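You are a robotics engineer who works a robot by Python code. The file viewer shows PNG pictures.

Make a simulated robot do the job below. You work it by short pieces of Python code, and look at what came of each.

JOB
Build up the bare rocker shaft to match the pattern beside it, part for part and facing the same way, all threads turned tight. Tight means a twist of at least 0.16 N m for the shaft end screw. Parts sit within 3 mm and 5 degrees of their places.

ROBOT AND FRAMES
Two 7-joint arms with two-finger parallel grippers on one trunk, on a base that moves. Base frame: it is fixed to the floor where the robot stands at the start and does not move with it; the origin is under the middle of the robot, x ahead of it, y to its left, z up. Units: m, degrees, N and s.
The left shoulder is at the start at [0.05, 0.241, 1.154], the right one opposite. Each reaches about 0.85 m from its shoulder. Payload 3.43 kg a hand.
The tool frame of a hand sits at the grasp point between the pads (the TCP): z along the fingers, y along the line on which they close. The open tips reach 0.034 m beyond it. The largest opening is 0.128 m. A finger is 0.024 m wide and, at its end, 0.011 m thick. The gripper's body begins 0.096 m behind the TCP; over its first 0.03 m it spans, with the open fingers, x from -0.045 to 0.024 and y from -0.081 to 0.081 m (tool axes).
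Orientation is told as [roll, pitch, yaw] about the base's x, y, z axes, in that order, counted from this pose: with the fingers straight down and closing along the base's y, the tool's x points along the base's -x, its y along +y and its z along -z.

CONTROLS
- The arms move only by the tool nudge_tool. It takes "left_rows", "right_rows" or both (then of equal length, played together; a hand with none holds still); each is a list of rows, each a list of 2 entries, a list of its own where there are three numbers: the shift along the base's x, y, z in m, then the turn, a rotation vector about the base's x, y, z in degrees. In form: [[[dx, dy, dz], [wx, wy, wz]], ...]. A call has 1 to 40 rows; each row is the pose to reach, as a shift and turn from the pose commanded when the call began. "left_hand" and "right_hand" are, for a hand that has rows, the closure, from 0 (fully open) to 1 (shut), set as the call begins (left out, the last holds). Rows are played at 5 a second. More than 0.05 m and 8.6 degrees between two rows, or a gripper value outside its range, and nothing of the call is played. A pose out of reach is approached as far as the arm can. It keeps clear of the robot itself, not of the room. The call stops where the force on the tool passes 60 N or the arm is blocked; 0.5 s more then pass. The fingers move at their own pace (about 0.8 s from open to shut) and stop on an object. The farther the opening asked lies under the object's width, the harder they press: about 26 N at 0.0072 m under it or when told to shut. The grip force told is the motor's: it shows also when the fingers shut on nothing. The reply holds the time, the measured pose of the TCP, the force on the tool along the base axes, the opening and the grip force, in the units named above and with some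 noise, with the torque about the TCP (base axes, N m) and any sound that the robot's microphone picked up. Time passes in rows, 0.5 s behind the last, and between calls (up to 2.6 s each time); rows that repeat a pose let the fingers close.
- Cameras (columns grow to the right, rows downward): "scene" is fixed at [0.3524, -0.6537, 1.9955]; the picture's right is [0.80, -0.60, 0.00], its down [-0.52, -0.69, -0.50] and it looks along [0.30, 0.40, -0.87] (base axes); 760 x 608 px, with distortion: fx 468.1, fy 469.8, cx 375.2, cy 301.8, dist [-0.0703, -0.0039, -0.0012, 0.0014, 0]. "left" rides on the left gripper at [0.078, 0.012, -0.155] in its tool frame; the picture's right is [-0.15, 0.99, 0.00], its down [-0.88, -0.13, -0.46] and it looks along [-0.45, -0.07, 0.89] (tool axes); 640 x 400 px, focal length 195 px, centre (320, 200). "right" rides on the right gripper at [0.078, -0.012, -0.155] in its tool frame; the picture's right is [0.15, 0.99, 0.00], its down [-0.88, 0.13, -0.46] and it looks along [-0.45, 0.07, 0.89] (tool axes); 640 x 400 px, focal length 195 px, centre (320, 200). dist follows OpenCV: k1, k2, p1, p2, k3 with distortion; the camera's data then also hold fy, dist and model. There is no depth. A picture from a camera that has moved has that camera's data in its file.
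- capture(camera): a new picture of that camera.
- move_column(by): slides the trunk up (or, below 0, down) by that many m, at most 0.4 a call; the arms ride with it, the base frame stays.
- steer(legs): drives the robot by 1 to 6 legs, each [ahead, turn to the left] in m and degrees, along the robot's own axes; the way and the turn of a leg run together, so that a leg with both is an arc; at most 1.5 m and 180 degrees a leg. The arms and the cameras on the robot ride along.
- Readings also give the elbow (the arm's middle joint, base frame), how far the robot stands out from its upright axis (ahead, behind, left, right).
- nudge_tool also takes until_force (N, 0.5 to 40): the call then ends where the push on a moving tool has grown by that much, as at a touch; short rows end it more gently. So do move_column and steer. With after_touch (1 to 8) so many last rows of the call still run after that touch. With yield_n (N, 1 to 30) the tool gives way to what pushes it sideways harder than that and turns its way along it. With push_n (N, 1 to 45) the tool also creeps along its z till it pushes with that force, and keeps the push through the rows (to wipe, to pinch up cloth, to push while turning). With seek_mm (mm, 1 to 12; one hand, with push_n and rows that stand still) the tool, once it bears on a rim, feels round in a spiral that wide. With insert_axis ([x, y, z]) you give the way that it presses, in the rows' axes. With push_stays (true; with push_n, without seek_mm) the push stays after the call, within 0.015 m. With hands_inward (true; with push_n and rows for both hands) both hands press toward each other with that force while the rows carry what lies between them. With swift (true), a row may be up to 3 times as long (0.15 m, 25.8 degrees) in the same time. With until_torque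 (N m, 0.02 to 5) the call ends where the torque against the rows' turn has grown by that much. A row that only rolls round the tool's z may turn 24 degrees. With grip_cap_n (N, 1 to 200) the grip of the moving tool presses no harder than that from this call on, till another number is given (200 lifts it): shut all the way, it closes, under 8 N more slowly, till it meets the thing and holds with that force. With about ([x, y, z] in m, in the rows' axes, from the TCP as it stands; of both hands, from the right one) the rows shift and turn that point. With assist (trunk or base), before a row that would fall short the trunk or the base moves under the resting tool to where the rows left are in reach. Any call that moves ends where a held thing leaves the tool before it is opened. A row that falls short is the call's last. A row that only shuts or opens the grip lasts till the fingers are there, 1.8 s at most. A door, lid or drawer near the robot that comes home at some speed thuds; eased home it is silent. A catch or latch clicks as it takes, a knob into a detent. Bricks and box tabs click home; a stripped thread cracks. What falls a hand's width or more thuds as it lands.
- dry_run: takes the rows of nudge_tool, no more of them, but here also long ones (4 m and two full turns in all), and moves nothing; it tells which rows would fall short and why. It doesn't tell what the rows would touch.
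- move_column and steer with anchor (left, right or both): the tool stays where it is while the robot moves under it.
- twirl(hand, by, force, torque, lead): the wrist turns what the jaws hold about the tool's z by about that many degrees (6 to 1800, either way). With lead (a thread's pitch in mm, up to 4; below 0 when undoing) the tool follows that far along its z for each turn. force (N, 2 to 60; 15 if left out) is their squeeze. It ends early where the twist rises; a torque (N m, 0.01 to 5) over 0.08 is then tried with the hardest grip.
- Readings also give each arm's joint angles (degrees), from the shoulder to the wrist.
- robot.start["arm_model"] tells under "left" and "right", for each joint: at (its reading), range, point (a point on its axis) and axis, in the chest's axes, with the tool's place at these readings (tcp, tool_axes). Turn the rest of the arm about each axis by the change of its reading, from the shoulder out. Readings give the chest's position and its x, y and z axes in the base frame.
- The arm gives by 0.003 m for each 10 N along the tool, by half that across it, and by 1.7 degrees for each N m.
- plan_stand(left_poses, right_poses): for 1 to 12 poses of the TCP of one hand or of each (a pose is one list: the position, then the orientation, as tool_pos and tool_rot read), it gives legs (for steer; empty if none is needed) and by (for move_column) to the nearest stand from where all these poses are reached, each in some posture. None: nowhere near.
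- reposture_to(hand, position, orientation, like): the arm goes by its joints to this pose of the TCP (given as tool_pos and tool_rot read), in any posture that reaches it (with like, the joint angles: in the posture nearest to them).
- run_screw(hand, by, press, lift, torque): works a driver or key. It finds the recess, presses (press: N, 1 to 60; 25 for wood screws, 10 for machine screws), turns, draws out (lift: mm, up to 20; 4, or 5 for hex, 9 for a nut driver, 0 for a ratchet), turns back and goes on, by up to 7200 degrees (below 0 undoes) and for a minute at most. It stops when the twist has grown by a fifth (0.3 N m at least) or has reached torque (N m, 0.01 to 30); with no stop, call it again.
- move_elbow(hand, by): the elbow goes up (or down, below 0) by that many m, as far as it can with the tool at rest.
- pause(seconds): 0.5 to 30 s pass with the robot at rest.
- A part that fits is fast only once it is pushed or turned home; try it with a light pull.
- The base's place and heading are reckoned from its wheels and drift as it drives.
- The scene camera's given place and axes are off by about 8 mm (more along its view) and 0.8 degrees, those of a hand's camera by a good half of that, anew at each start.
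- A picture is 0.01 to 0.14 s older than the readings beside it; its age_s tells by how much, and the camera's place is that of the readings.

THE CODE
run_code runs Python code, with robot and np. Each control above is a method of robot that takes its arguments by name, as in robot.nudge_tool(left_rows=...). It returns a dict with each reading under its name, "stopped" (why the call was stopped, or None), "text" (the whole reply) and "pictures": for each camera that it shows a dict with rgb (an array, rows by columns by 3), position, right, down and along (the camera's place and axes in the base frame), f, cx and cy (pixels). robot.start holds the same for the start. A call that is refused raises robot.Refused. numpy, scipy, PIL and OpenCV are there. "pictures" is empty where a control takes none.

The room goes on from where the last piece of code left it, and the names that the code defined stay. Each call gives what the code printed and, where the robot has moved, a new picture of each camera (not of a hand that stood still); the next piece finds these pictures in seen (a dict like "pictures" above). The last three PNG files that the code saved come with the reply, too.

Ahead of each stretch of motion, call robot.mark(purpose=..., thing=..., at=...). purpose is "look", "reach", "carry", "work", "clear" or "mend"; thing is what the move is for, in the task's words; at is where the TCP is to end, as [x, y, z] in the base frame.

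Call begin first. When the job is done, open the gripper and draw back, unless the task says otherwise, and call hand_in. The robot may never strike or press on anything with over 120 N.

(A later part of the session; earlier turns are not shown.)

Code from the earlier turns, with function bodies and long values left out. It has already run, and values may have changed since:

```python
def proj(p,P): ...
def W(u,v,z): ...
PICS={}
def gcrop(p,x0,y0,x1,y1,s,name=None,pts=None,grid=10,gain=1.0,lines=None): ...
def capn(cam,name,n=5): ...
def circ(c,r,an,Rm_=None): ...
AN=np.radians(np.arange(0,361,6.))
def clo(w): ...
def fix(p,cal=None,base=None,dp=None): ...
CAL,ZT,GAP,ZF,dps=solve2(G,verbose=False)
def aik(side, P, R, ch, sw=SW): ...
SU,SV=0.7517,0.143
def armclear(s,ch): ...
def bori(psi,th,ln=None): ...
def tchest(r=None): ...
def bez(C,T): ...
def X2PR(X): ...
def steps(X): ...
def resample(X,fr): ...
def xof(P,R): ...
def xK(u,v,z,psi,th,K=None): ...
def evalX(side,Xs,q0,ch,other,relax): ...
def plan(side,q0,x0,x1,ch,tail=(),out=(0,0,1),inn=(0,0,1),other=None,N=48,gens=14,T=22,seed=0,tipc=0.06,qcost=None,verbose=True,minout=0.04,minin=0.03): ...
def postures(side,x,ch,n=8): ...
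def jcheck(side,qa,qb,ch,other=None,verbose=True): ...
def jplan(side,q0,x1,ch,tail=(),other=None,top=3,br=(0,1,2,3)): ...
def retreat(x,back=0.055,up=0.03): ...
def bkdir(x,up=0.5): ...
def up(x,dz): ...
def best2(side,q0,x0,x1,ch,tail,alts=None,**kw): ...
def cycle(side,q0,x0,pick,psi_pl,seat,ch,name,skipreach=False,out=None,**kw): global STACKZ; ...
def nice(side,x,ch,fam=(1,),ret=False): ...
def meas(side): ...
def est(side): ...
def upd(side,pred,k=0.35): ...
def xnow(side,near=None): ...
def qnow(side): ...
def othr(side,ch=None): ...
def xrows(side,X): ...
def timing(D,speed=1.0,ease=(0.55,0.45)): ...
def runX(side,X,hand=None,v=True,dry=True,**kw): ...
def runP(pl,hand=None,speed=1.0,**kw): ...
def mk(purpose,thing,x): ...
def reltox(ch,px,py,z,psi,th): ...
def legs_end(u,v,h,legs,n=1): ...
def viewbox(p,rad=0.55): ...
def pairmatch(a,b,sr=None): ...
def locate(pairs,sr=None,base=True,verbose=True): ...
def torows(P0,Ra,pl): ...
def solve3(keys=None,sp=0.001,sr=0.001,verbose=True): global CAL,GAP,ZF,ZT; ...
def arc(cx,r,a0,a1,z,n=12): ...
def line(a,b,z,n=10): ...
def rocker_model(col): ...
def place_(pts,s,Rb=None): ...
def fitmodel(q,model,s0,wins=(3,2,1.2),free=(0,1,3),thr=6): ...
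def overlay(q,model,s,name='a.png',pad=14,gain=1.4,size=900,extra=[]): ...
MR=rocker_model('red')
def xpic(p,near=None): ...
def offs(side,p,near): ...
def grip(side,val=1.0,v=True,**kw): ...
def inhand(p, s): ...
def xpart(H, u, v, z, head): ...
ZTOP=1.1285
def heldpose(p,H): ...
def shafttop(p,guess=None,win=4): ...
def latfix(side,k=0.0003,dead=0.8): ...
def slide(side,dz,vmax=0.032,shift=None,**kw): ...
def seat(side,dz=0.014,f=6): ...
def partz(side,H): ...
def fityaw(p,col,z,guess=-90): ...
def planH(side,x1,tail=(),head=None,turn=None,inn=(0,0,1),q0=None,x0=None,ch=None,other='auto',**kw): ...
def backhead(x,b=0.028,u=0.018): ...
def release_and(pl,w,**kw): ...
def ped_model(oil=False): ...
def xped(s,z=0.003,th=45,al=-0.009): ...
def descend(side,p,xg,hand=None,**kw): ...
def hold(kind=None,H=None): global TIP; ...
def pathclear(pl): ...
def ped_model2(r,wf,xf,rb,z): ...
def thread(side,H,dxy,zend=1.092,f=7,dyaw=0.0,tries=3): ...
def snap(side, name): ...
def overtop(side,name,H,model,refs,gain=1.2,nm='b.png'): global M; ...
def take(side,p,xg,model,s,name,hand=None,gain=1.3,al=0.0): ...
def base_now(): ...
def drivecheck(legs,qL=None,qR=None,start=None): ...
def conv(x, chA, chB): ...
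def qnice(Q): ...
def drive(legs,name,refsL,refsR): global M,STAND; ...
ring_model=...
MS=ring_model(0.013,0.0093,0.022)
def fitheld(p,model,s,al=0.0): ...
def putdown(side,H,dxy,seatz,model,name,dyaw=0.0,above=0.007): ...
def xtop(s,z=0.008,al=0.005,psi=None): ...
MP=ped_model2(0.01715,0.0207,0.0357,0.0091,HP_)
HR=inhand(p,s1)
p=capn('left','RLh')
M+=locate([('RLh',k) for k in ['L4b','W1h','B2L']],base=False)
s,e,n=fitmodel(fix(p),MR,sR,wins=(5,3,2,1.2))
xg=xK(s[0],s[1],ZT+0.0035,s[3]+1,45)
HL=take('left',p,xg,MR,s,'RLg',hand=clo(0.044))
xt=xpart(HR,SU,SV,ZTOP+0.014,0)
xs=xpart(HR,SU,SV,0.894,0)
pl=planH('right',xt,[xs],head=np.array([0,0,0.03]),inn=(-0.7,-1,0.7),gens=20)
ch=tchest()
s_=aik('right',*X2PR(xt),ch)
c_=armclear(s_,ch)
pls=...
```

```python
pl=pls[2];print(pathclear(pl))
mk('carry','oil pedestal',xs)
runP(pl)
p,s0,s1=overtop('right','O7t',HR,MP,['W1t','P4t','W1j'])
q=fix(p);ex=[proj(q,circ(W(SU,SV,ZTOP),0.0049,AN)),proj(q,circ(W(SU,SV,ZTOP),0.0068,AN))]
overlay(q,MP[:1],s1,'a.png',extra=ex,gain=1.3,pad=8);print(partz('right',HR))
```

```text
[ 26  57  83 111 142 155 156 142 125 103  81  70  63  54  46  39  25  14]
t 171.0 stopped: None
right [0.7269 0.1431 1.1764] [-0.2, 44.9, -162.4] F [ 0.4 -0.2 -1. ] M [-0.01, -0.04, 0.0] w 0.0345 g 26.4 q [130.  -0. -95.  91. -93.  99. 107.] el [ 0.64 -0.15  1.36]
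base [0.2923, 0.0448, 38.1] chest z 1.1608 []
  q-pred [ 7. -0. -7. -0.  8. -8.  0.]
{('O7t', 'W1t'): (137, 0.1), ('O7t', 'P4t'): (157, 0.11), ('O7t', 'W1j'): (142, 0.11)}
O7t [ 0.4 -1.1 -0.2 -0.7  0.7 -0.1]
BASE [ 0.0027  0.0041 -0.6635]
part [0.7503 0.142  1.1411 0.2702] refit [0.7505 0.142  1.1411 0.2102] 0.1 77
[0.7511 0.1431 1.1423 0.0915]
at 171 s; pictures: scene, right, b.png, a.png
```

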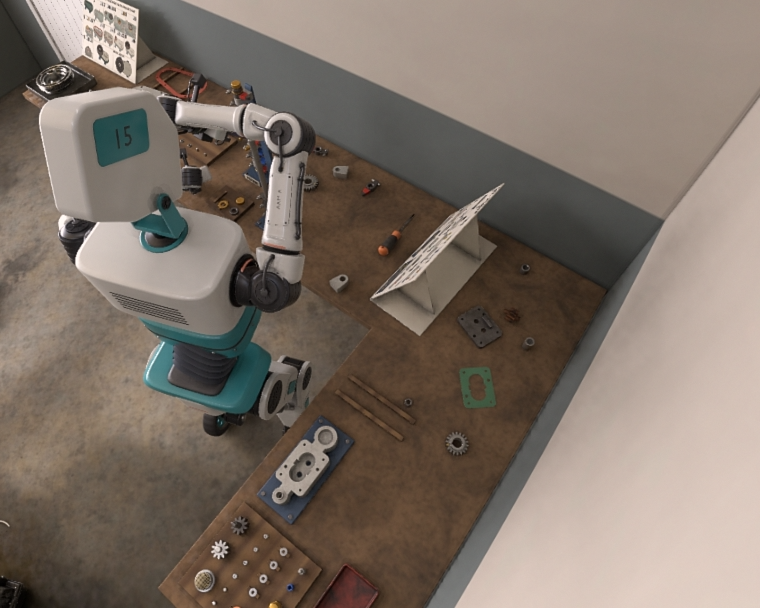

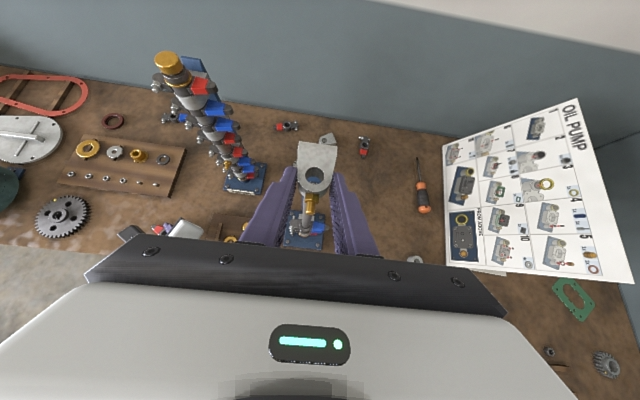

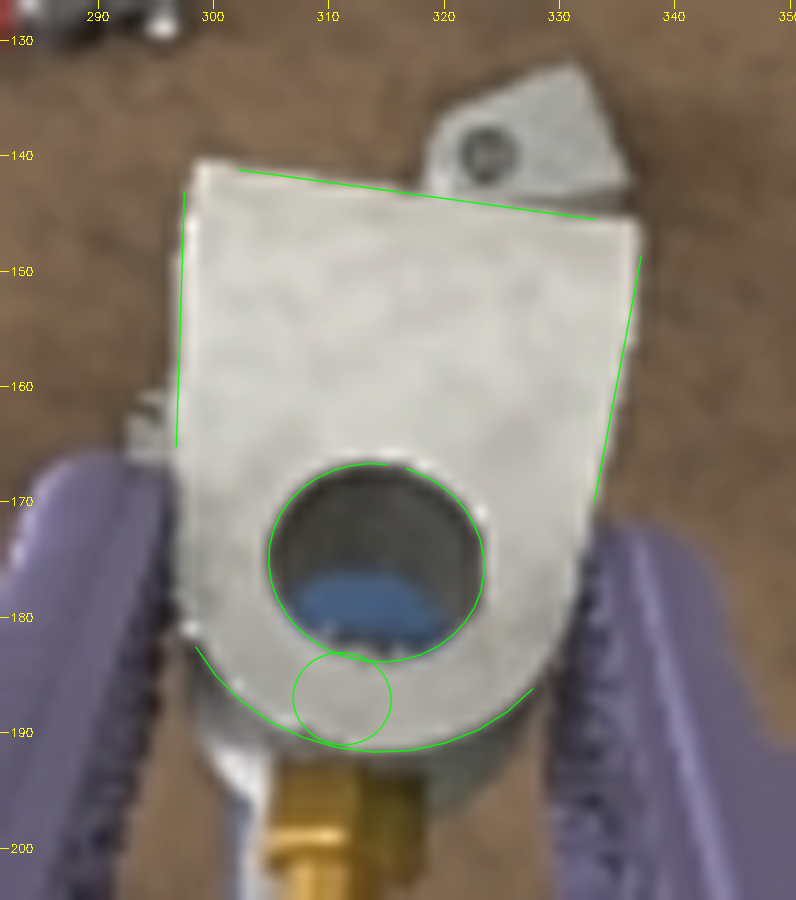

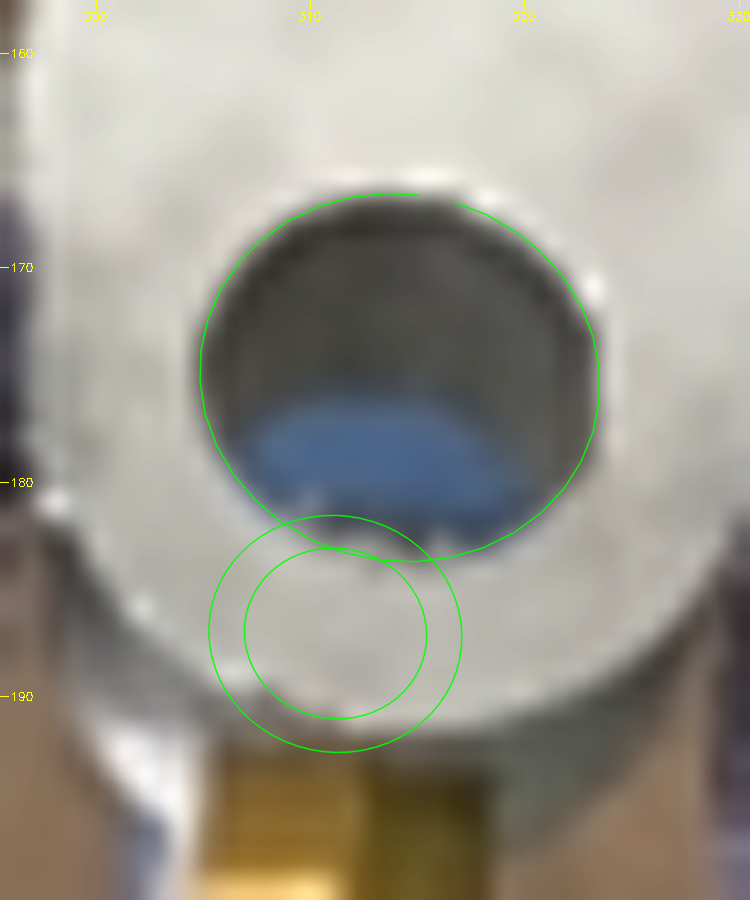

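```python
ok,p=putdown('right',HR,[0.001,0.0007],0.894,MP,'O7')
```

```text
t 173.3 stopped: stopped in row 9 (right hand): the force on the tool changed by as much as was asked; the commanded pose now lies on the row's line, as far along as the tool got
right [0.7279 0.1442 1.1456] [0.2, 45.0, -162.4] F [-2.1 -2.1 -1. ] M [-0.05, 0.05, -0.03] w 0.0345 g 25.4 q [128.  -1. -98.  94. -95.  98. 110.] el [ 0.65 -0.14  1.35]
base [0.2923, 0.0448, 38.1] chest z 1.1606 []
   part [ 0.7517  0.1438  1.1113 -0.0513]
t 174.7 stopped: None
right [0.7272 0.1431 1.1262] [-0.1, 45.1, -162.5] F [-3.2  1.5 -0.5] M [-0.01, 0.07, 0.01] w 0.0345 g 26.2 q [126.  -1. -99.  96. -96.  96. 113.] el [ 0.65 -0.14  1.34]
base [0.2923, 0.0448, 38.2] chest z 1.1608 []
   part [ 0.7507  0.1432  1.0922 -0.0095]
True [0.7507 0.1433 1.0922 0.0248]
t 176.6 stopped: None
right [0.7273 0.1444 0.9364] [-0.2, 45.6, -162.6] F [ 5.6  0.4 -0.3] M [0.0, -0.06, 0.01] w 0.0345 g 26.0 q [ 109.   -9. -116.  100. -112.   88.  133.] el [ 0.67 -0.09  1.25]
base [0.2924, 0.0448, 38.1] chest z 1.1612 []
t 177.9 stopped: stopped in row 4 (right hand): the force on the tool changed by as much as was asked; the commanded pose now lies on the row's line, as far along as the tool got
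right [0.7268 0.144  0.9277] [-0.2, 45.3, -162.5] F [ 0.5 -0.3  1.4] M [0.05, -0.04, 0.03] w 0.0345 g 25.8 q [ 108.   -9. -117.  100. -113.   87.  133.] el [ 0.67 -0.09  1.24]
base [0.2923, 0.0448, 38.1] chest z 1.1611 []
seated [0.7505 0.1438 0.893  0.1441]
at 178 s; pictures: scene, right, a.png, b.png
```

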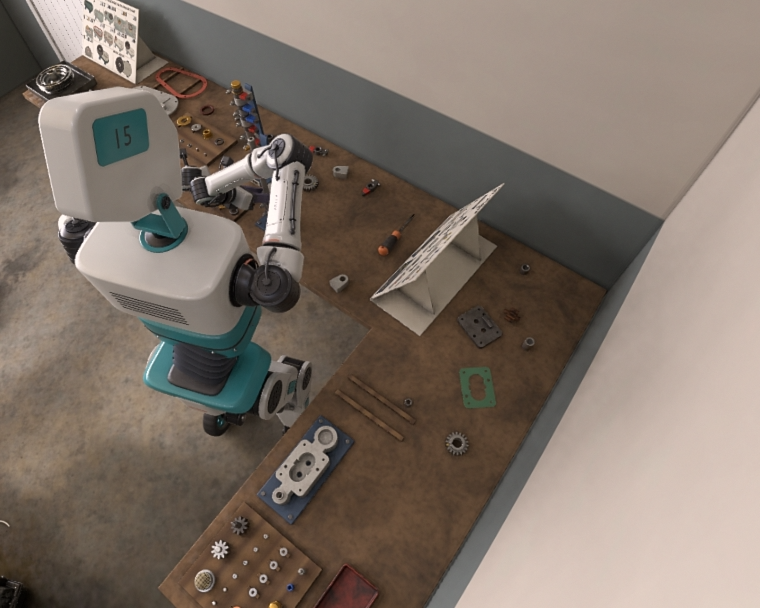

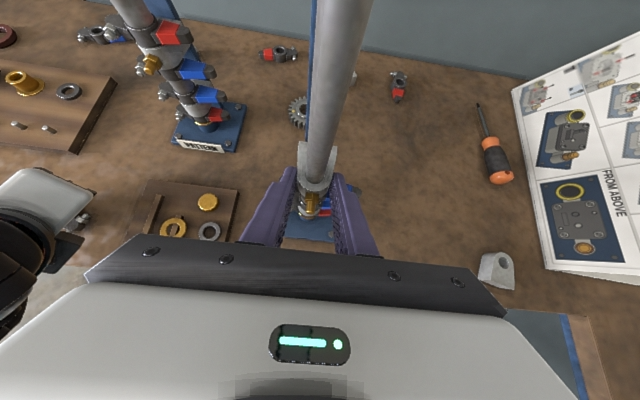

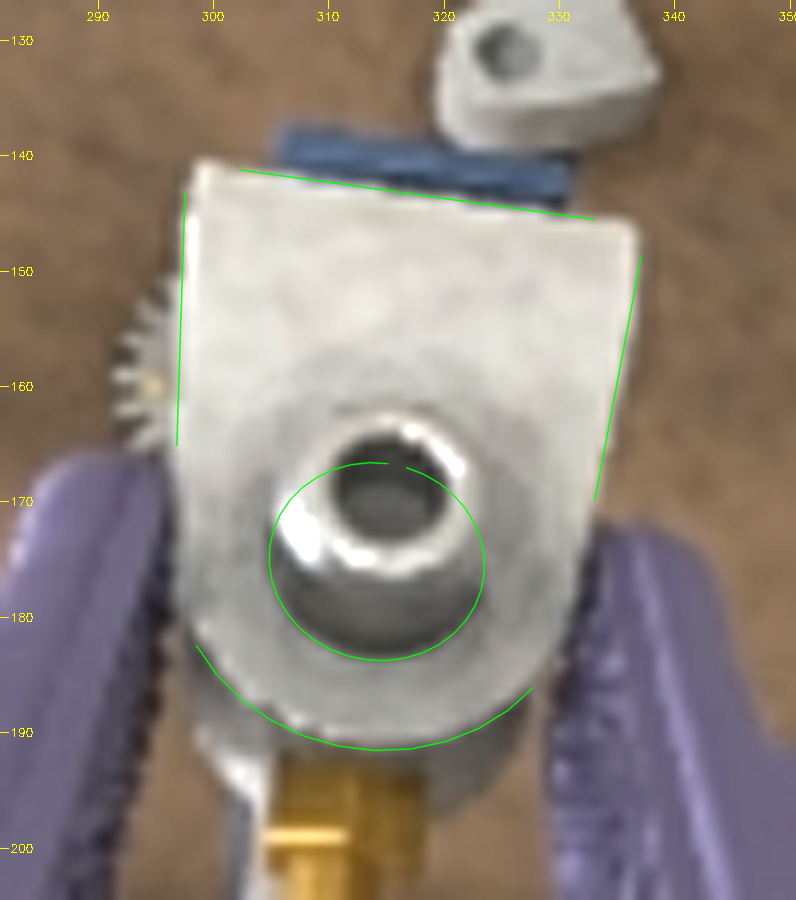

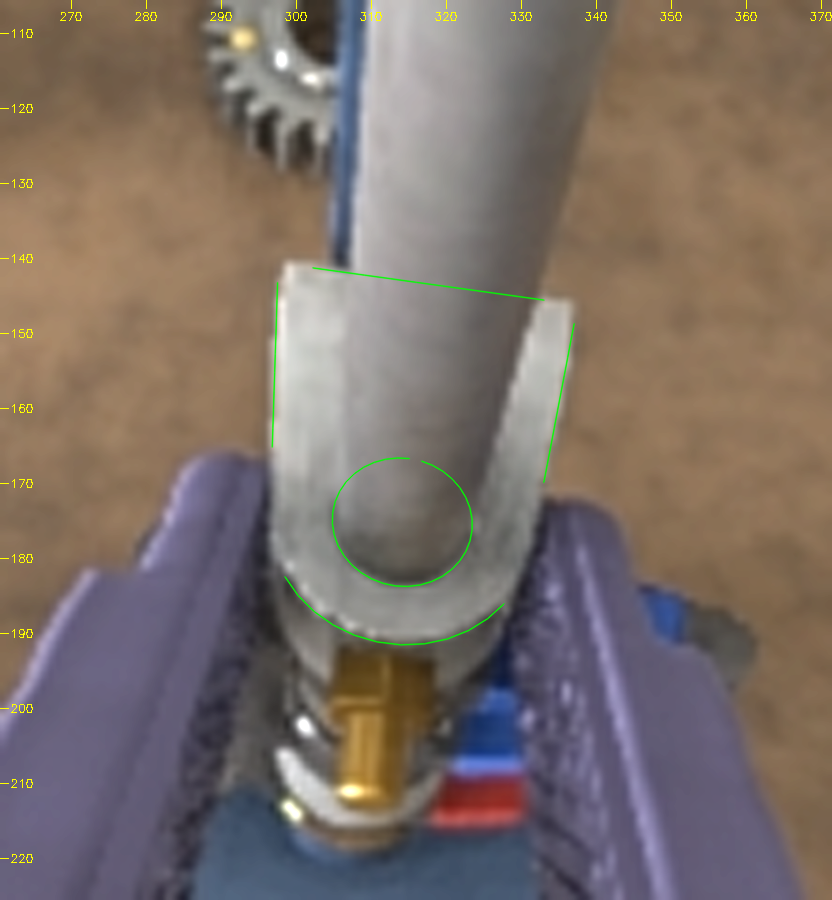

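```python
hold();STACKZ=0.917
import time
sS=np.array([0.84,-0.754,ZT,0]);ch=tchest()
for th in (40,45,55):
    print(th,[(psi,round(nice('right',xK(sS[0],sS[1],ZT+0.004,psi,th),ch),1)) for psi in range(-120,31,15)])
print(qnow('right'))
p=PICS['S1h'];gcrop(p,0,0,640,400,2,'a.png',grid=50)
p=PICS['S5'];gcrop(p,0,0,640,400,2,'b.png',grid=50)
```

```text
40 [(-120, -1), (-105, np.float64(0.2)), (-90, np.float64(1.1)), (-75, np.float64(1.5)), (-60, -1), (-45, -1), (-30, -1), (-15, -1), (0, np.float64(0.4)), (15, -1), (30, -1)]
45 [(-120, -1), (-105, np.float64(0.2)), (-90, np.float64(0.9)), (-75, np.float64(1.3)), (-60, -1), (-45, -1), (-30, -1), (-15, -1), (0, np.float64(0.5)), (15, -1), (30, -1)]
55 [(-120, -1), (-105, np.float64(-0.4)), (-90, np.float64(0.5)), (-75, np.float64(0.7)), (-60, -1), (-45, -1), (-30, -1), (-15, -1), (0, np.float64(0.5)), (15, -1), (30, -1)]
[ 107.7   -8.6 -116.8  100.  -113.1   87.   132.7]
at 178 s; pictures: a.png, b.png
```

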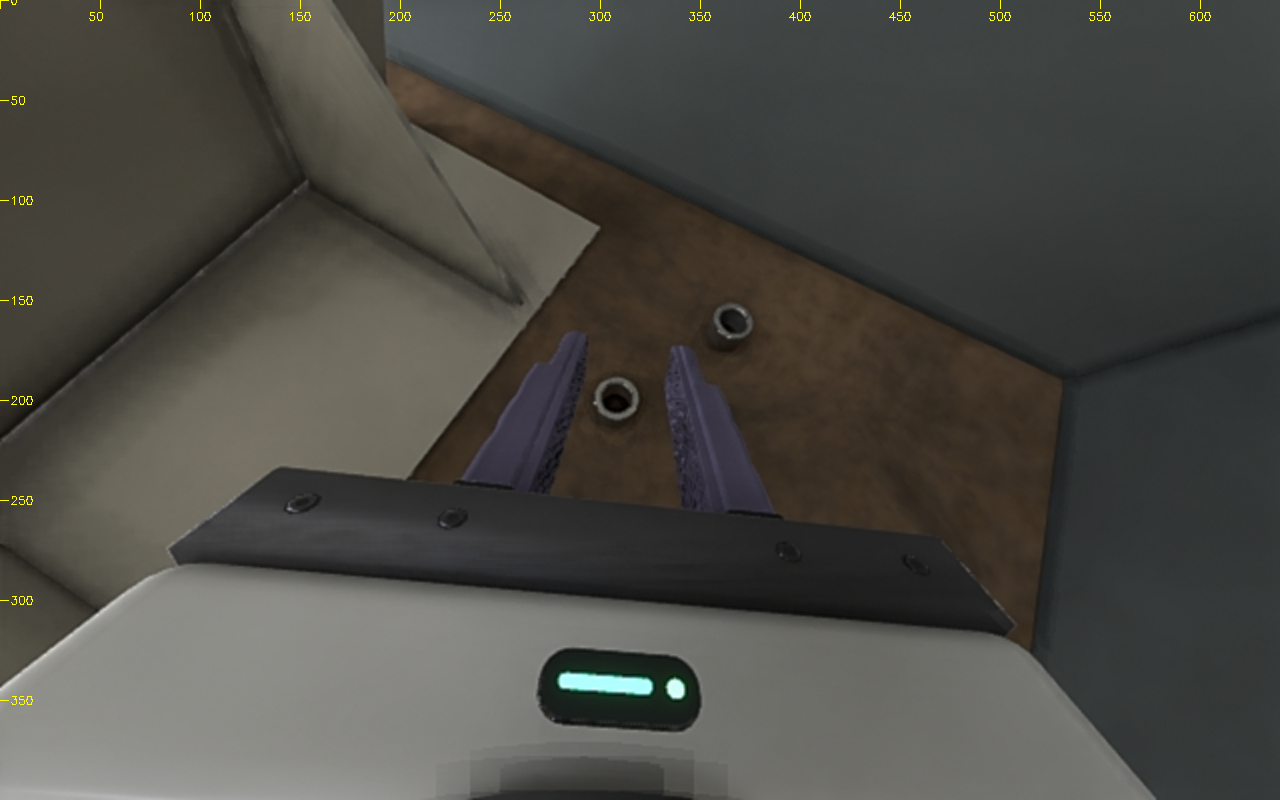

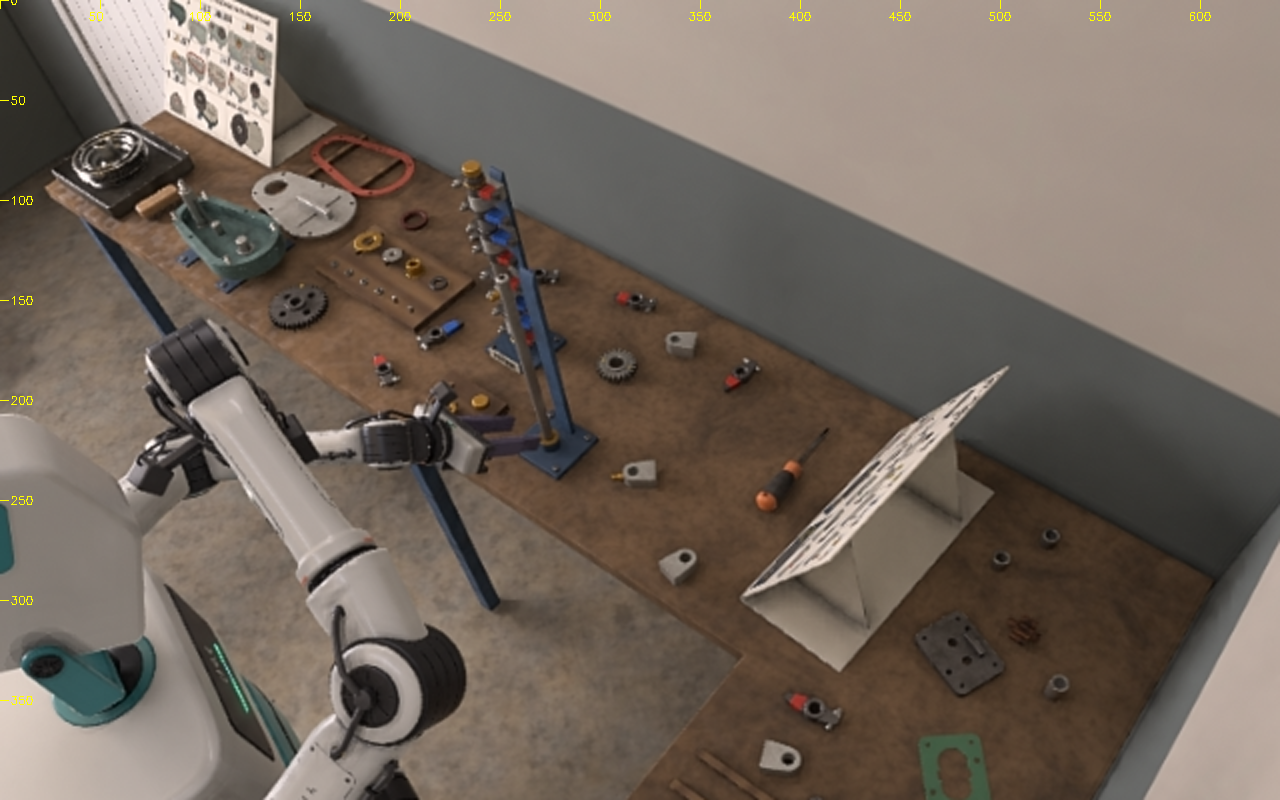

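```python
def Hring(th=45,z=0.004):
    x=xK(0,0,z,0,th);P,R=X2PR(x);return (R.T@(np.zeros(3)-P),R.T)
t0=time.time();R9={}
for psi in (-75,-20,0):
    hold();xg=xK(sS[0],sS[1],ZT+0.004,psi,45)
    a=planH('right',up(xg,0.055),[xg],head=backhead(xnow('right')),gens=16);R9[psi]=a
    if a['ok']:
        hold('ring',Hring())
        for pp in (85,):
            xt=xK(SU,SV,ZTOP+0.018,pp,45);xs=xK(SU,SV,0.939,pp,45)
            c=planH('right',xt,[xs],head=np.array([0,0,0.035]),inn=(-0.7,-1,0.7),q0=a['qend'],x0=xg,gens=16)
    print(psi,time.time()-t0)
hold()
```

```text
BAD cost 33.3 rows 23 len 1.04 err 0.0000 mg 0 arm 0.069 hand 0.054 tip 0.001 body 0.027 rate 12 [ 104.   95. -131.   73. -134.   60.   97.] [  97.   87. -142.   67. -129.   48.  109.]
-75 1.424335241317749
OK  cost 23.6 rows 24 len 1.02 err 0.0000 mg 6 arm 0.063 hand 0.040 tip 0.003 body 0.022 rate 12 [ 139.  127. -121.   69. -110.   46.  -13.] [ 145.  128. -129.   62. -108.   40.  -19.]
OK  cost 14.1 rows 23 len 1.05 err 0.0000 mg 16 arm 0.076 hand 0.040 tip 0.000 body 0.080 rate 8 [124.  36. -99. 101. -61.  51.  -1.] [ 109.   36. -118.  111.  -89.   25.   12.]
BAD cost 83.8 rows 36 len 1.16 err 0.1066 mg 0 arm 0.052 hand 0.040 tip -0.004 body 0.036 rate 21 [-40. 146.  60. 105. 139. -37. 166.] [-64. 147.  52. 109. 113. -17. 172.]
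-20 6.1106953620910645
OK  cost 16.2 rows 24 len 1.10 err 0.0000 mg 13 arm 0.076 hand 0.045 tip 0.002 body 0.034 rate 14 [ 147.  121. -120.   48.  -89.   59.  -55.] [ 157.  121. -129.   38.  -86.   55.  -64.]
OK  cost 14.3 rows 23 len 1.06 err 0.0000 mg 24 arm 0.076 hand 0.040 tip 0.000 body 0.080 rate 8 [ 125.   36. -101.  101.  -59.   50.   -2.] [ 111.   35. -121.  111.  -88.   23.   11.]
0 9.233908653259277
at 178 s; pictures: none, as the robot has not moved
```

```python
for psi in (-8,0):
    xg=xK(sS[0],sS[1],ZT+0.004,psi,45)
    a=planH('right',up(xg,0.055),[xg],head=backhead(xnow('right')),gens=30,N=64);R9[psi]=a
    print(pathclear(a));print(np.round(a['o']['Q'][::3]))
    X=timing(a['D']);rows,end=xrows('right',np.vstack([X,xg]));print(len(rows),robot.dry_run(right_rows=rows)['text'])
print(np.round(X,3))
```

```text
OK  cost 17.8 rows 23 len 1.02 err 0.0000 mg 10 arm 0.075 hand 0.041 tip 0.000 body 0.026 rate 12 [ 144.  124. -119.   58.  -96.   53.  -39.] [ 151.  126. -127.   50.  -94.   48.  -47.]
[  9  29  41  54  79 113 153 193 231 222 185 150 116  86  65  60  75 102 123 146 154 147 139 125  96  77]
[[ 112.   -1. -109.  109. -105.   88.  131.]
 [ 112.   31.  -99.  122.  -86.   82.  112.]
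 [ 110.   68.  -95.  131.  -67.   85.   86.]
 [ 111.  103.  -94.  134.  -64.   97.   59.]
 [ 112.  128.  -92.  125.  -75.  105.   30.]
 [ 117.  137.  -93.  109.  -90.   95.    4.]
 [ 126.  133.  -99.   88.  -99.   75.  -15.]
 [ 144.  124. -119.   58.  -96.   53.  -39.]]
27 every row is in reach
OK  cost 18.1 rows 23 len 1.01 err 0.0000 mg 11 arm 0.050 hand 0.034 tip 0.001 body 0.026 rate 14 [ 146.  120. -121.   48.  -86.   58.  -55.] [ 156.  121. -130.   38.  -84.   55.  -64.]
[  9  29  40  51  74 104 140 182 218 216 195 162 128  95  72  66  78 103 125 134 128 123 117 110  94  77]
[[ 111.   -1. -109.  110. -105.   88.  132.]
 [ 111.   31.  -99.  124.  -88.   79.  114.]
 [ 107.   67.  -95.  131.  -66.   82.   83.]
 [ 106.   99.  -96.  132.  -61.   96.   54.]
 [ 106.  124.  -95.  124.  -74.  104.   25.]
 [ 111.  135.  -96.  108.  -88.   95.   -2.]
 [ 122.  133. -102.   86.  -94.   75.  -24.]
 [ 146.  120. -121.   48.  -86.   58.  -55.]]
27 every row is in reach
[[  0.707   0.144   0.94   -0.225  45.229  -0.116]
 [  0.691   0.126   0.958  -0.082  39.336  -1.241]
 [  0.687   0.1     0.969   0.067  31.672  -2.787]
 [  0.684   0.072   0.978   0.185  24.023  -4.407]
 [  0.679   0.041   0.985   0.27   16.39   -6.105]
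 [  0.674   0.007   0.991   0.317   8.777  -7.891]
 [  0.667  -0.033   0.995   0.316   1.191  -9.789]
 [  0.659  -0.076   0.998   0.255  -5.704 -11.667]
 [  0.65   -0.12    0.997   0.14  -11.086 -13.301]
 [  0.641  -0.163   0.994  -0.019 -14.945 -14.665]
 [  0.633  -0.206   0.989  -0.211 -17.285 -15.735]
 [  0.625  -0.25    0.983  -0.426 -18.128 -16.49 ]
 [  0.62   -0.293   0.975  -0.652 -17.517 -16.91 ]
 [  0.617  -0.337   0.966  -0.875 -15.476 -16.969]
 [  0.617  -0.38    0.957  -1.08  -12.143 -16.664]
 [  0.62   -0.423   0.947  -1.253  -7.674 -15.997]
 [  0.628  -0.466   0.938  -1.379  -2.276 -14.986]
 [  0.64   -0.508   0.928  -1.447   3.797 -13.663]
 [  0.656  -0.548   0.92   -1.446  10.266 -12.072]
 [  0.677  -0.587   0.913  -1.375  16.841 -10.282]
 [  0.7    -0.624   0.906  -1.236  23.285  -8.357]
 [  0.727  -0.658   0.9    -1.032  29.418  -6.349]
 [  0.756  -0.691   0.893  -0.767  35.081  -4.307]
 [  0.788  -0.722   0.885  -0.447  40.147  -2.28 ]
 [  0.818  -0.748   0.868  -0.093  44.207  -0.418]
 [  0.826  -0.754   0.851   0.     45.      0.   ]]
at 178 s; pictures: scene
```

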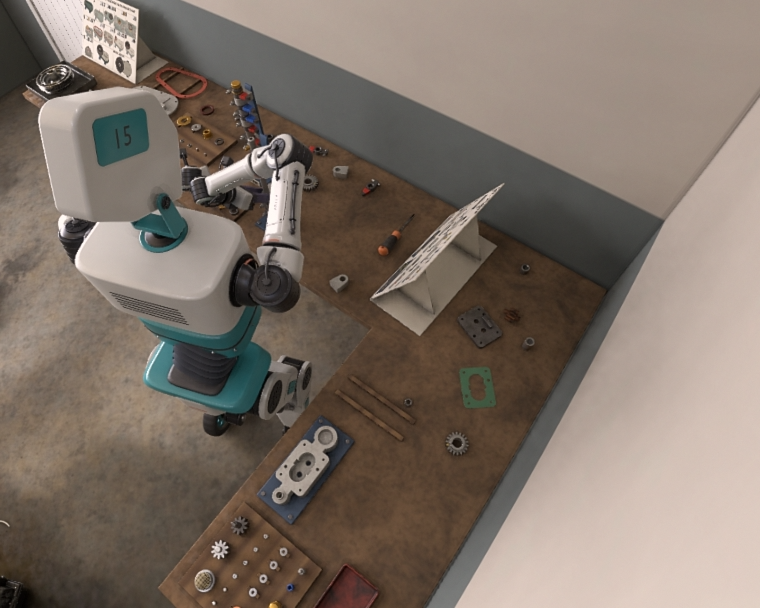

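```python
a=R9[-8];xg=xK(sS[0],sS[1],ZT+0.004,-8,45)
mk('reach','long spacer',xg)
release_and(a,0.044)
p=capn('right','S3h');M+=locate([('S3h',k) for k in ['S5','R4h','S1h']],base=False)
ML=ring_model(0.013,0.0093,0.035)
print(MS[0][0][:2],MS[1][0][:2])
overlay(fix(p),ML,sS,gain=1.8)
```

```text
t 184.2 stopped: None
right [ 0.8265 -0.7513  0.8538] [0.0, 45.0, -170.1] F [-0.2  0.2  0.6] M [-0.01, 0.01, -0.01] w 0.0441 g 0.0 q [ 136.  122. -121.   59.  -88.   48.  -38.] el [ 0.43 -0.54  1.05]
base [0.2923, 0.0448, 38.1] chest z 1.1613 []
  q-pred [-8. -3. -2.  0.  8. -5.  1.]
{('S3h', 'S5'): (67, 0.42), ('S3h', 'R4h'): (24, 0.26), ('S3h', 'S1h'): (43, 0.13)}
S3h [ 0.5  0.9  1.8 -0.1  0.3  0.5]
BASE [ 0.0027  0.0041 -0.6635]
[[0.0093 0.     0.0217]
 [0.0092 0.0016 0.0217]] [[0.013  0.     0.022 ]
 [0.0128 0.0023 0.022 ]]
at 184 s; pictures: scene, right, a.png
```

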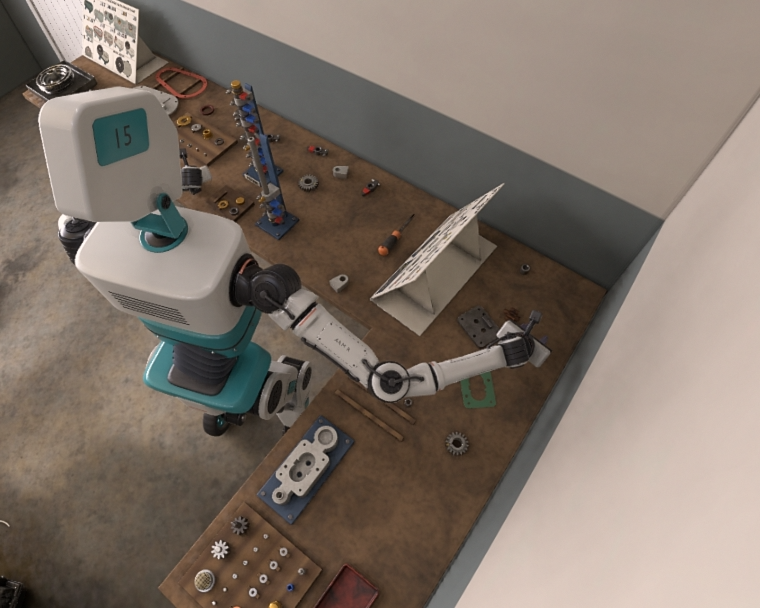

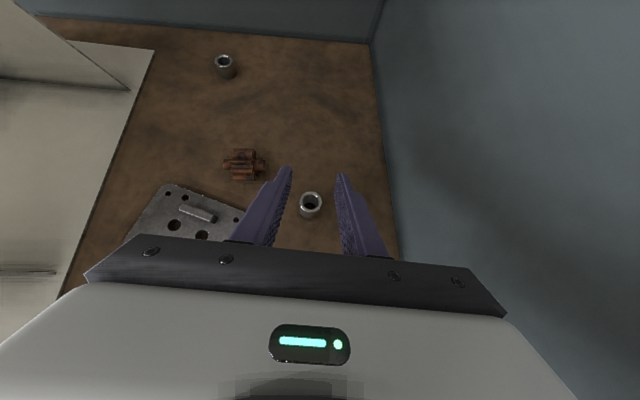

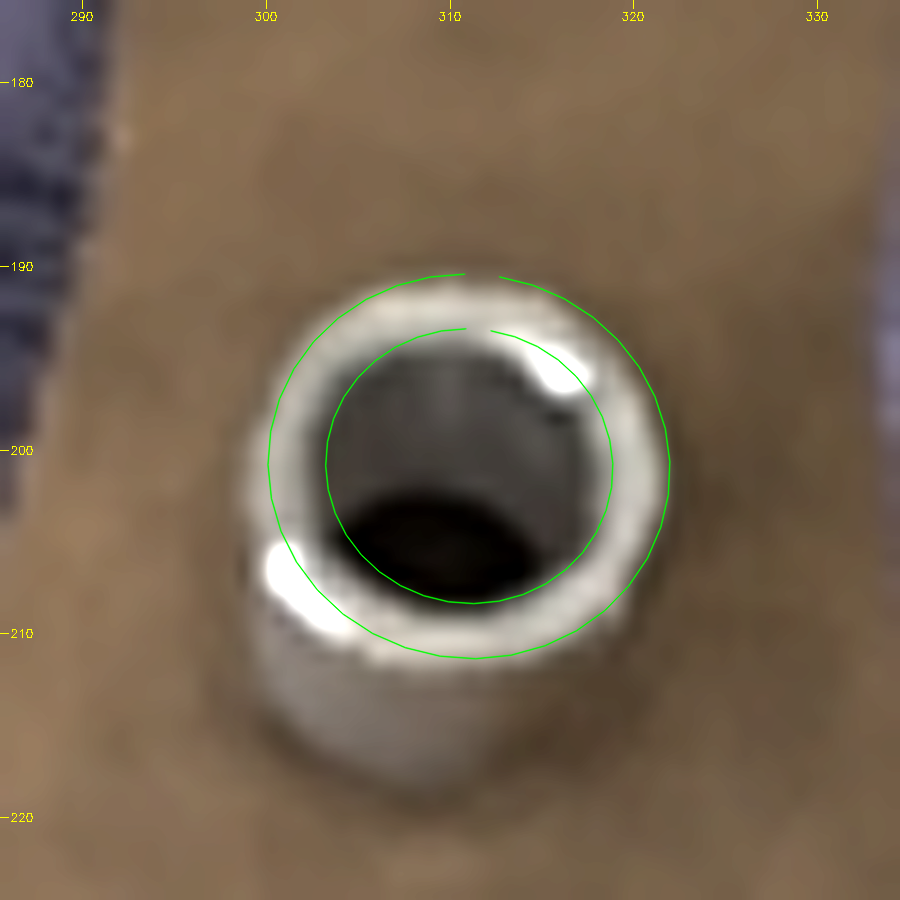

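```python
q=fix(p);s,e,n=fitmodel(q,ML,sS,wins=(2,1.5,1.2),free=(0,1));print(s,e,n)
overlay(q,ML,s,gain=1.8,extra=[proj(q,circ(W(s[0],s[1],ZT),0.0093,AN)),proj(q,circ(W(s[0],s[1],ZT),0.013,AN))])
s2=np.array([1.071,-0.628,ZT,0]);s2,e,n=fitmodel(q,MS,s2,wins=(2,1.5,1.2),free=(0,1));print(s2,e,n)
overlay(q,MS,s2,'b.png',gain=1.8,extra=[proj(q,circ(W(s2[0],s2[1],ZT),0.013,AN))])
```

```text
[ 0.8392 -0.7529  0.7613  0.    ] 0.2 69
[ 1.0682 -0.6268  0.7613  0.    ] 0.24 69
at 184 s; pictures: a.png, b.png
```

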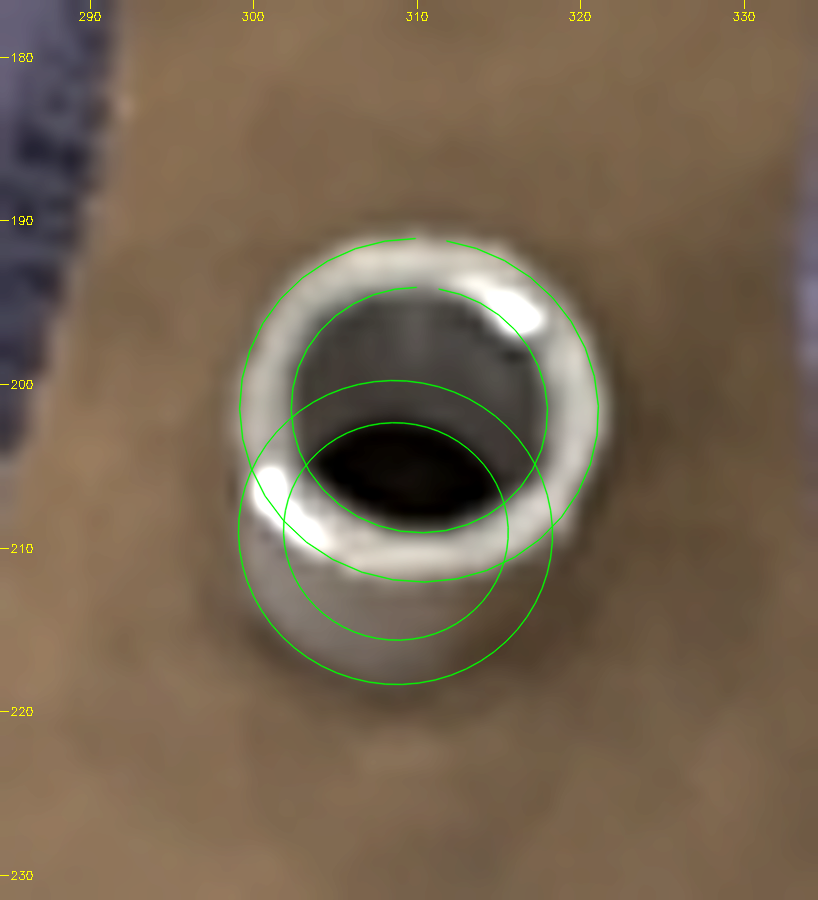

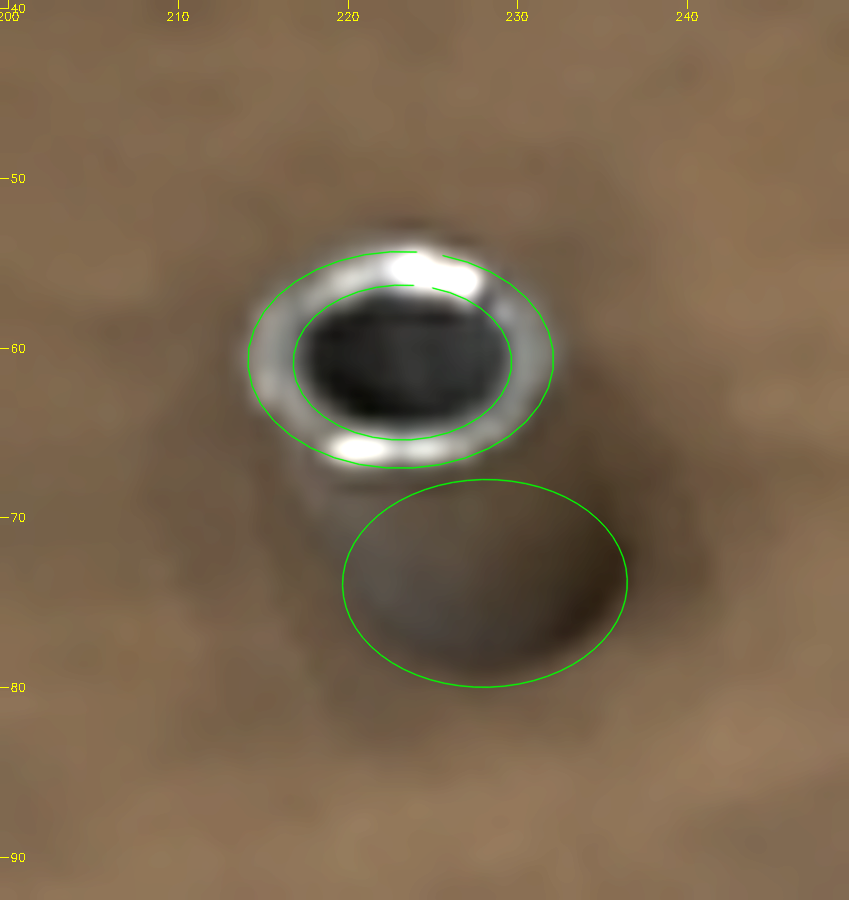

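```python
xg=xK(s[0],s[1],ZT+0.004,-8,45)
HR=take('right',p,xg,ML,s,'S3g',gain=1.8)
hold('rocker',HL);STACKZ=0.917
xt=xpart(HL,0.7505,0.1443,ZTOP+0.014,-90);xs=xpart(HL,0.7505,0.1443,0.918,-90)
pl=planH('left',xt,[xs],head=np.array([0,0,0.035]),inn=(-0.7,1,0.8),gens=25,N=64)
print(pl['ok'],pathclear(pl))
```

```text
t 186.7 stopped: None
right [ 0.8243 -0.7528  0.7952] [0.0, 45.0, -170.2] F [-1.1  0.1 -0.7] M [-0.01, 0.06, -0.01] w 0.0248 g 26.1 q [ 146.  124. -131.   51.  -85.   44.  -48.] el [ 0.44 -0.53  1.02]
base [0.2923, 0.0448, 38.1] chest z 1.1611 []
held [ 0.8374 -0.7539  0.7613  0.    ] 0.22 71 in tool [-0.0133 -0.      0.0333] yaw-psi 8.0
OK  cost 11.2 rows 20 len 0.54 err 0.0000 mg 20 arm 0.064 hand 0.032 tip -0.001 body 0.077 rate 9 [ 98.  23. -67.  65. -54.  95. -56.] [ 75.  30. -74.  76. -63.  77. -69.]
BAD cost 62.9 rows 33 len 0.83 err 0.0566 mg 0 arm 0.047 hand 0.032 tip -0.004 body 0.039 rate 23 [ 120.   24. -109.   65.  159.  -82.  108.] [ 100.   28. -115.   76.  152.  -61.   95.]
True [ 26  56  68  92 121  94  76  69  64  60  62  74  64  49  44  39  39  38  37  33  23  14]
at 187 s; pictures: scene, right, a.png
```

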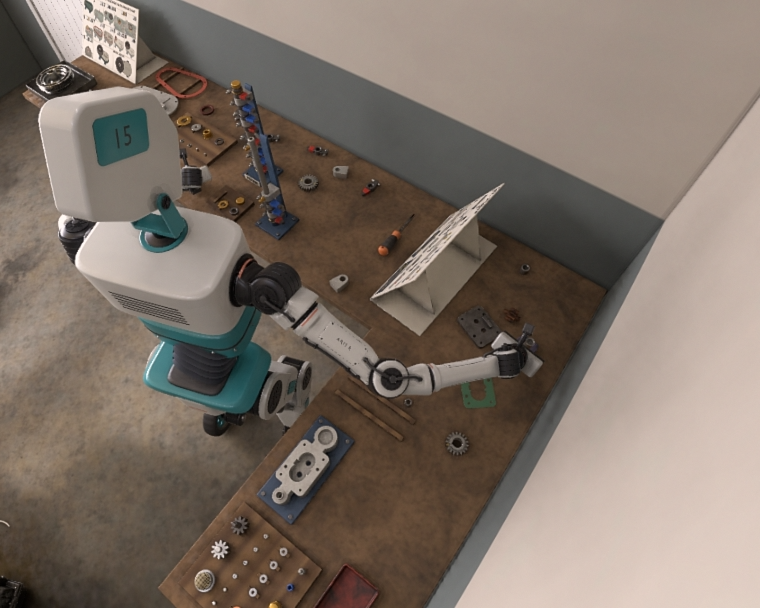

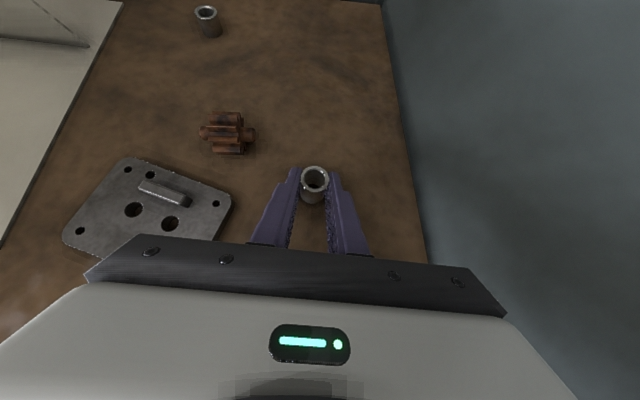

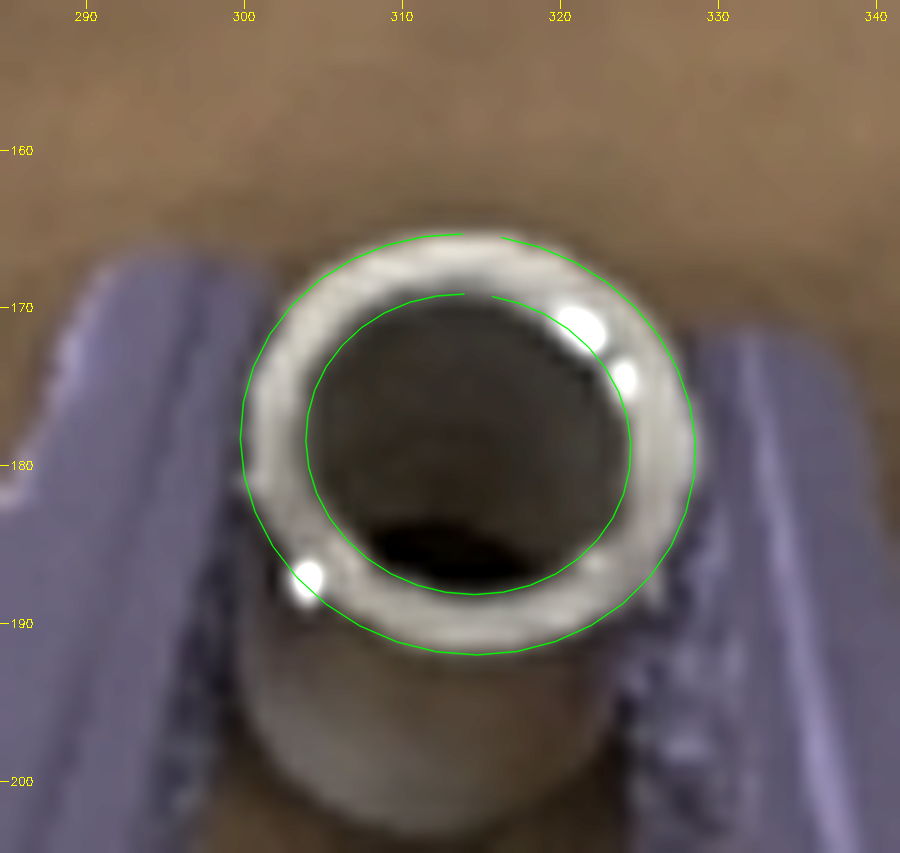

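```python
mk('carry','red rocker',xs)
runP(pl)
p,s0,s1=overtop('left','RLt',HL,MR,['W1t','P4t','BLt','W1j'])
q=fix(p);ex=[proj(q,circ(W(SU,SV,ZTOP),0.0049,AN)),proj(q,circ(W(SU,SV,ZTOP),0.0068,AN))]
overlay(q,MR[:1],s1,'a.png',extra=ex,gain=1.5,pad=8);print(partz('left',HL))
```

```text
t 191.6 stopped: None
left [0.7515 0.1547 1.1774] [0.1, 44.8, 108.9] F [ 0.2 -0.1 -2. ] M [0.03, 0.01, -0.03] w 0.0296 g 26.1 q [ 97.  22. -65.  64. -56.  96. -55.] el [0.49 0.4  1.21]
base [0.2923, 0.0448, 38.2] chest z 1.1607 []
  q-pred [-1. -1.  2. -0. -2.  1.  1.]
{('RLt', 'W1t'): (106, 0.13), ('RLt', 'P4t'): (109, 0.11), ('RLt', 'BLt'): (94, 0.08), ('RLt', 'W1j'): (104, 0.11)}
RLt [-0.3  1.2  1.  -0.   0.6  0.8]
BASE [ 0.0027  0.0041 -0.6635]
part [  0.7503   0.1414   1.1417 -89.9575] refit [  0.7499   0.1424   1.1417 -90.2184] 0.35 90
[  0.7508   0.1432   1.1421 -90.0237]
at 192 s; pictures: scene, left, b.png, a.png
```

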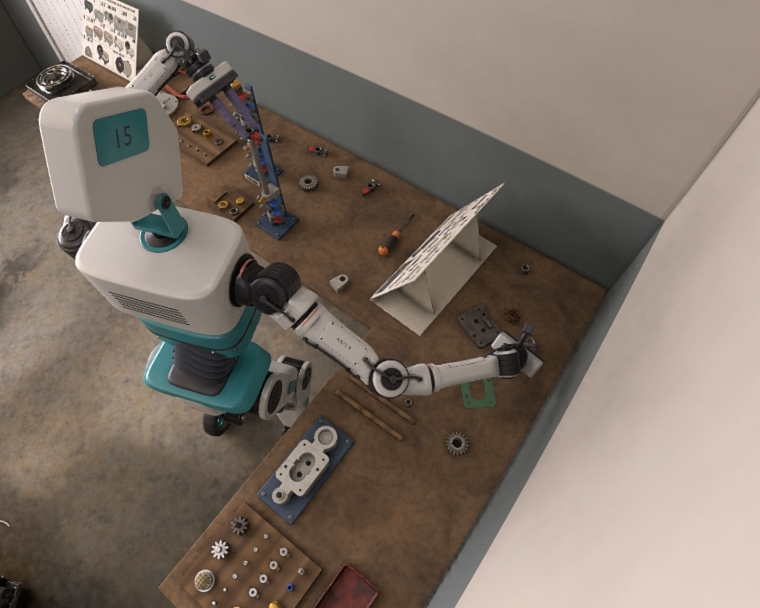

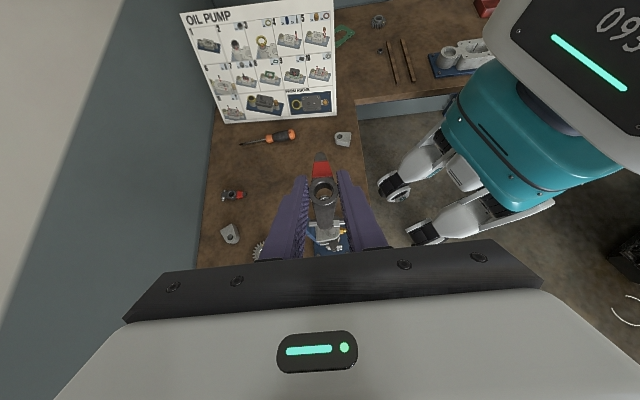

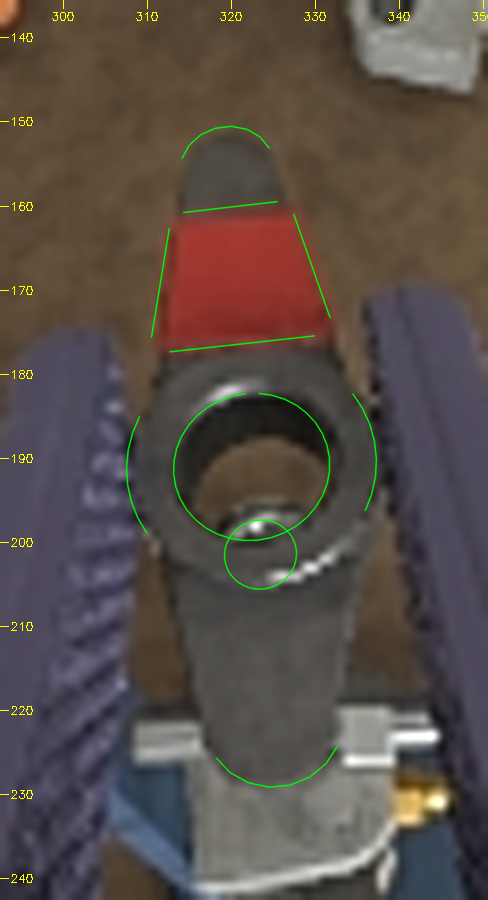

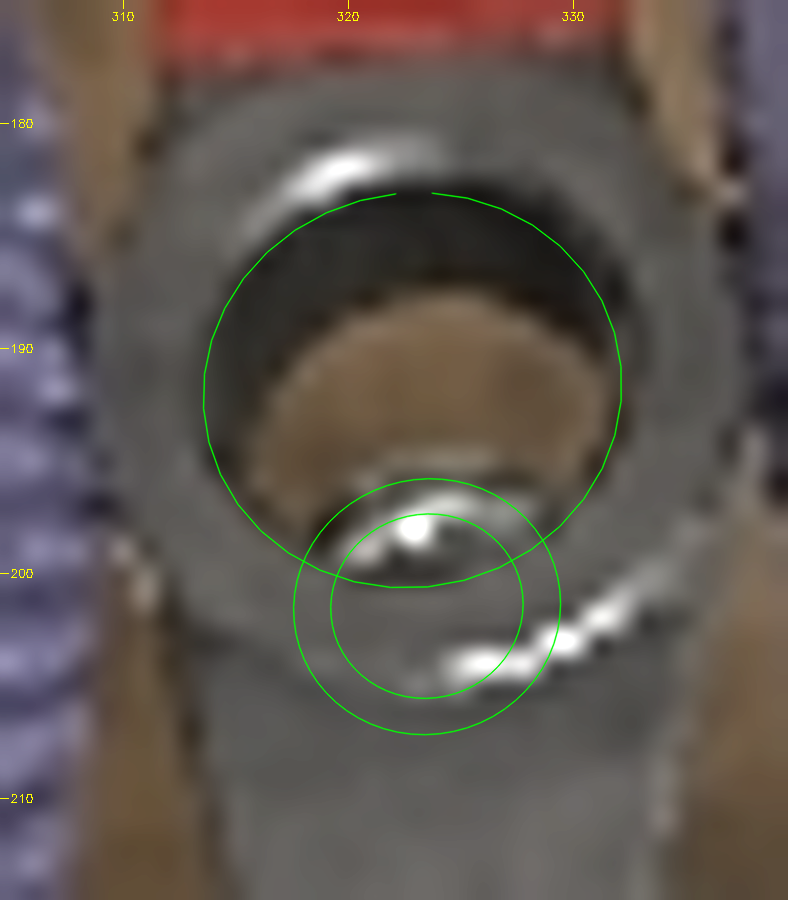

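```python
ok,p=putdown('left',HL,[0.0,0.0014],0.918,MR,'RL')
```

```text
t 194.1 stopped: None
left [0.751  0.1569 1.1259] [0.0, 45.0, 108.8] F [ 1.8 -1.6 -0.8] M [-0.06, -0.08, 0.0] w 0.0296 g 25.8 q [ 91.  26. -67.  70. -57.  91. -58.] el [0.49 0.42 1.18]
base [0.2923, 0.0448, 38.1] chest z 1.1639 []
   part [  0.751    0.1441   1.0916 -90.0205]
True [  0.751    0.1441   1.0916 -89.9443]
t 195.9 stopped: None
left [0.7507 0.1573 0.9603] [0.1, 44.9, 109.0] F [-0.2 -2.8 -1.1] M [-0.06, -0.01, -0.02] w 0.0296 g 26.3 q [ 74.  29. -71.  75. -65.  79. -68.] el [0.47 0.42 1.1 ]
base [0.2923, 0.0448, 38.1] chest z 1.1639 []
t 197.2 stopped: stopped in row 4 (left hand): the force on the tool changed by as much as was asked; the commanded pose now lies on the row's line, as far along as the tool got
left [0.7499 0.1574 0.9527] [0.0, 44.9, 109.0] F [-0.6 -0.5  0.6] M [-0.01, -0.08, 0.0] w 0.0296 g 25.8 q [ 74.  29. -71.  75. -65.  78. -68.] el [0.46 0.42 1.09]
base [0.2923, 0.0448, 38.2] chest z 1.1638 []
seated [  0.7507   0.1445   0.9172 -89.9197]
at 197 s; pictures: scene, left, a.png, b.png
```

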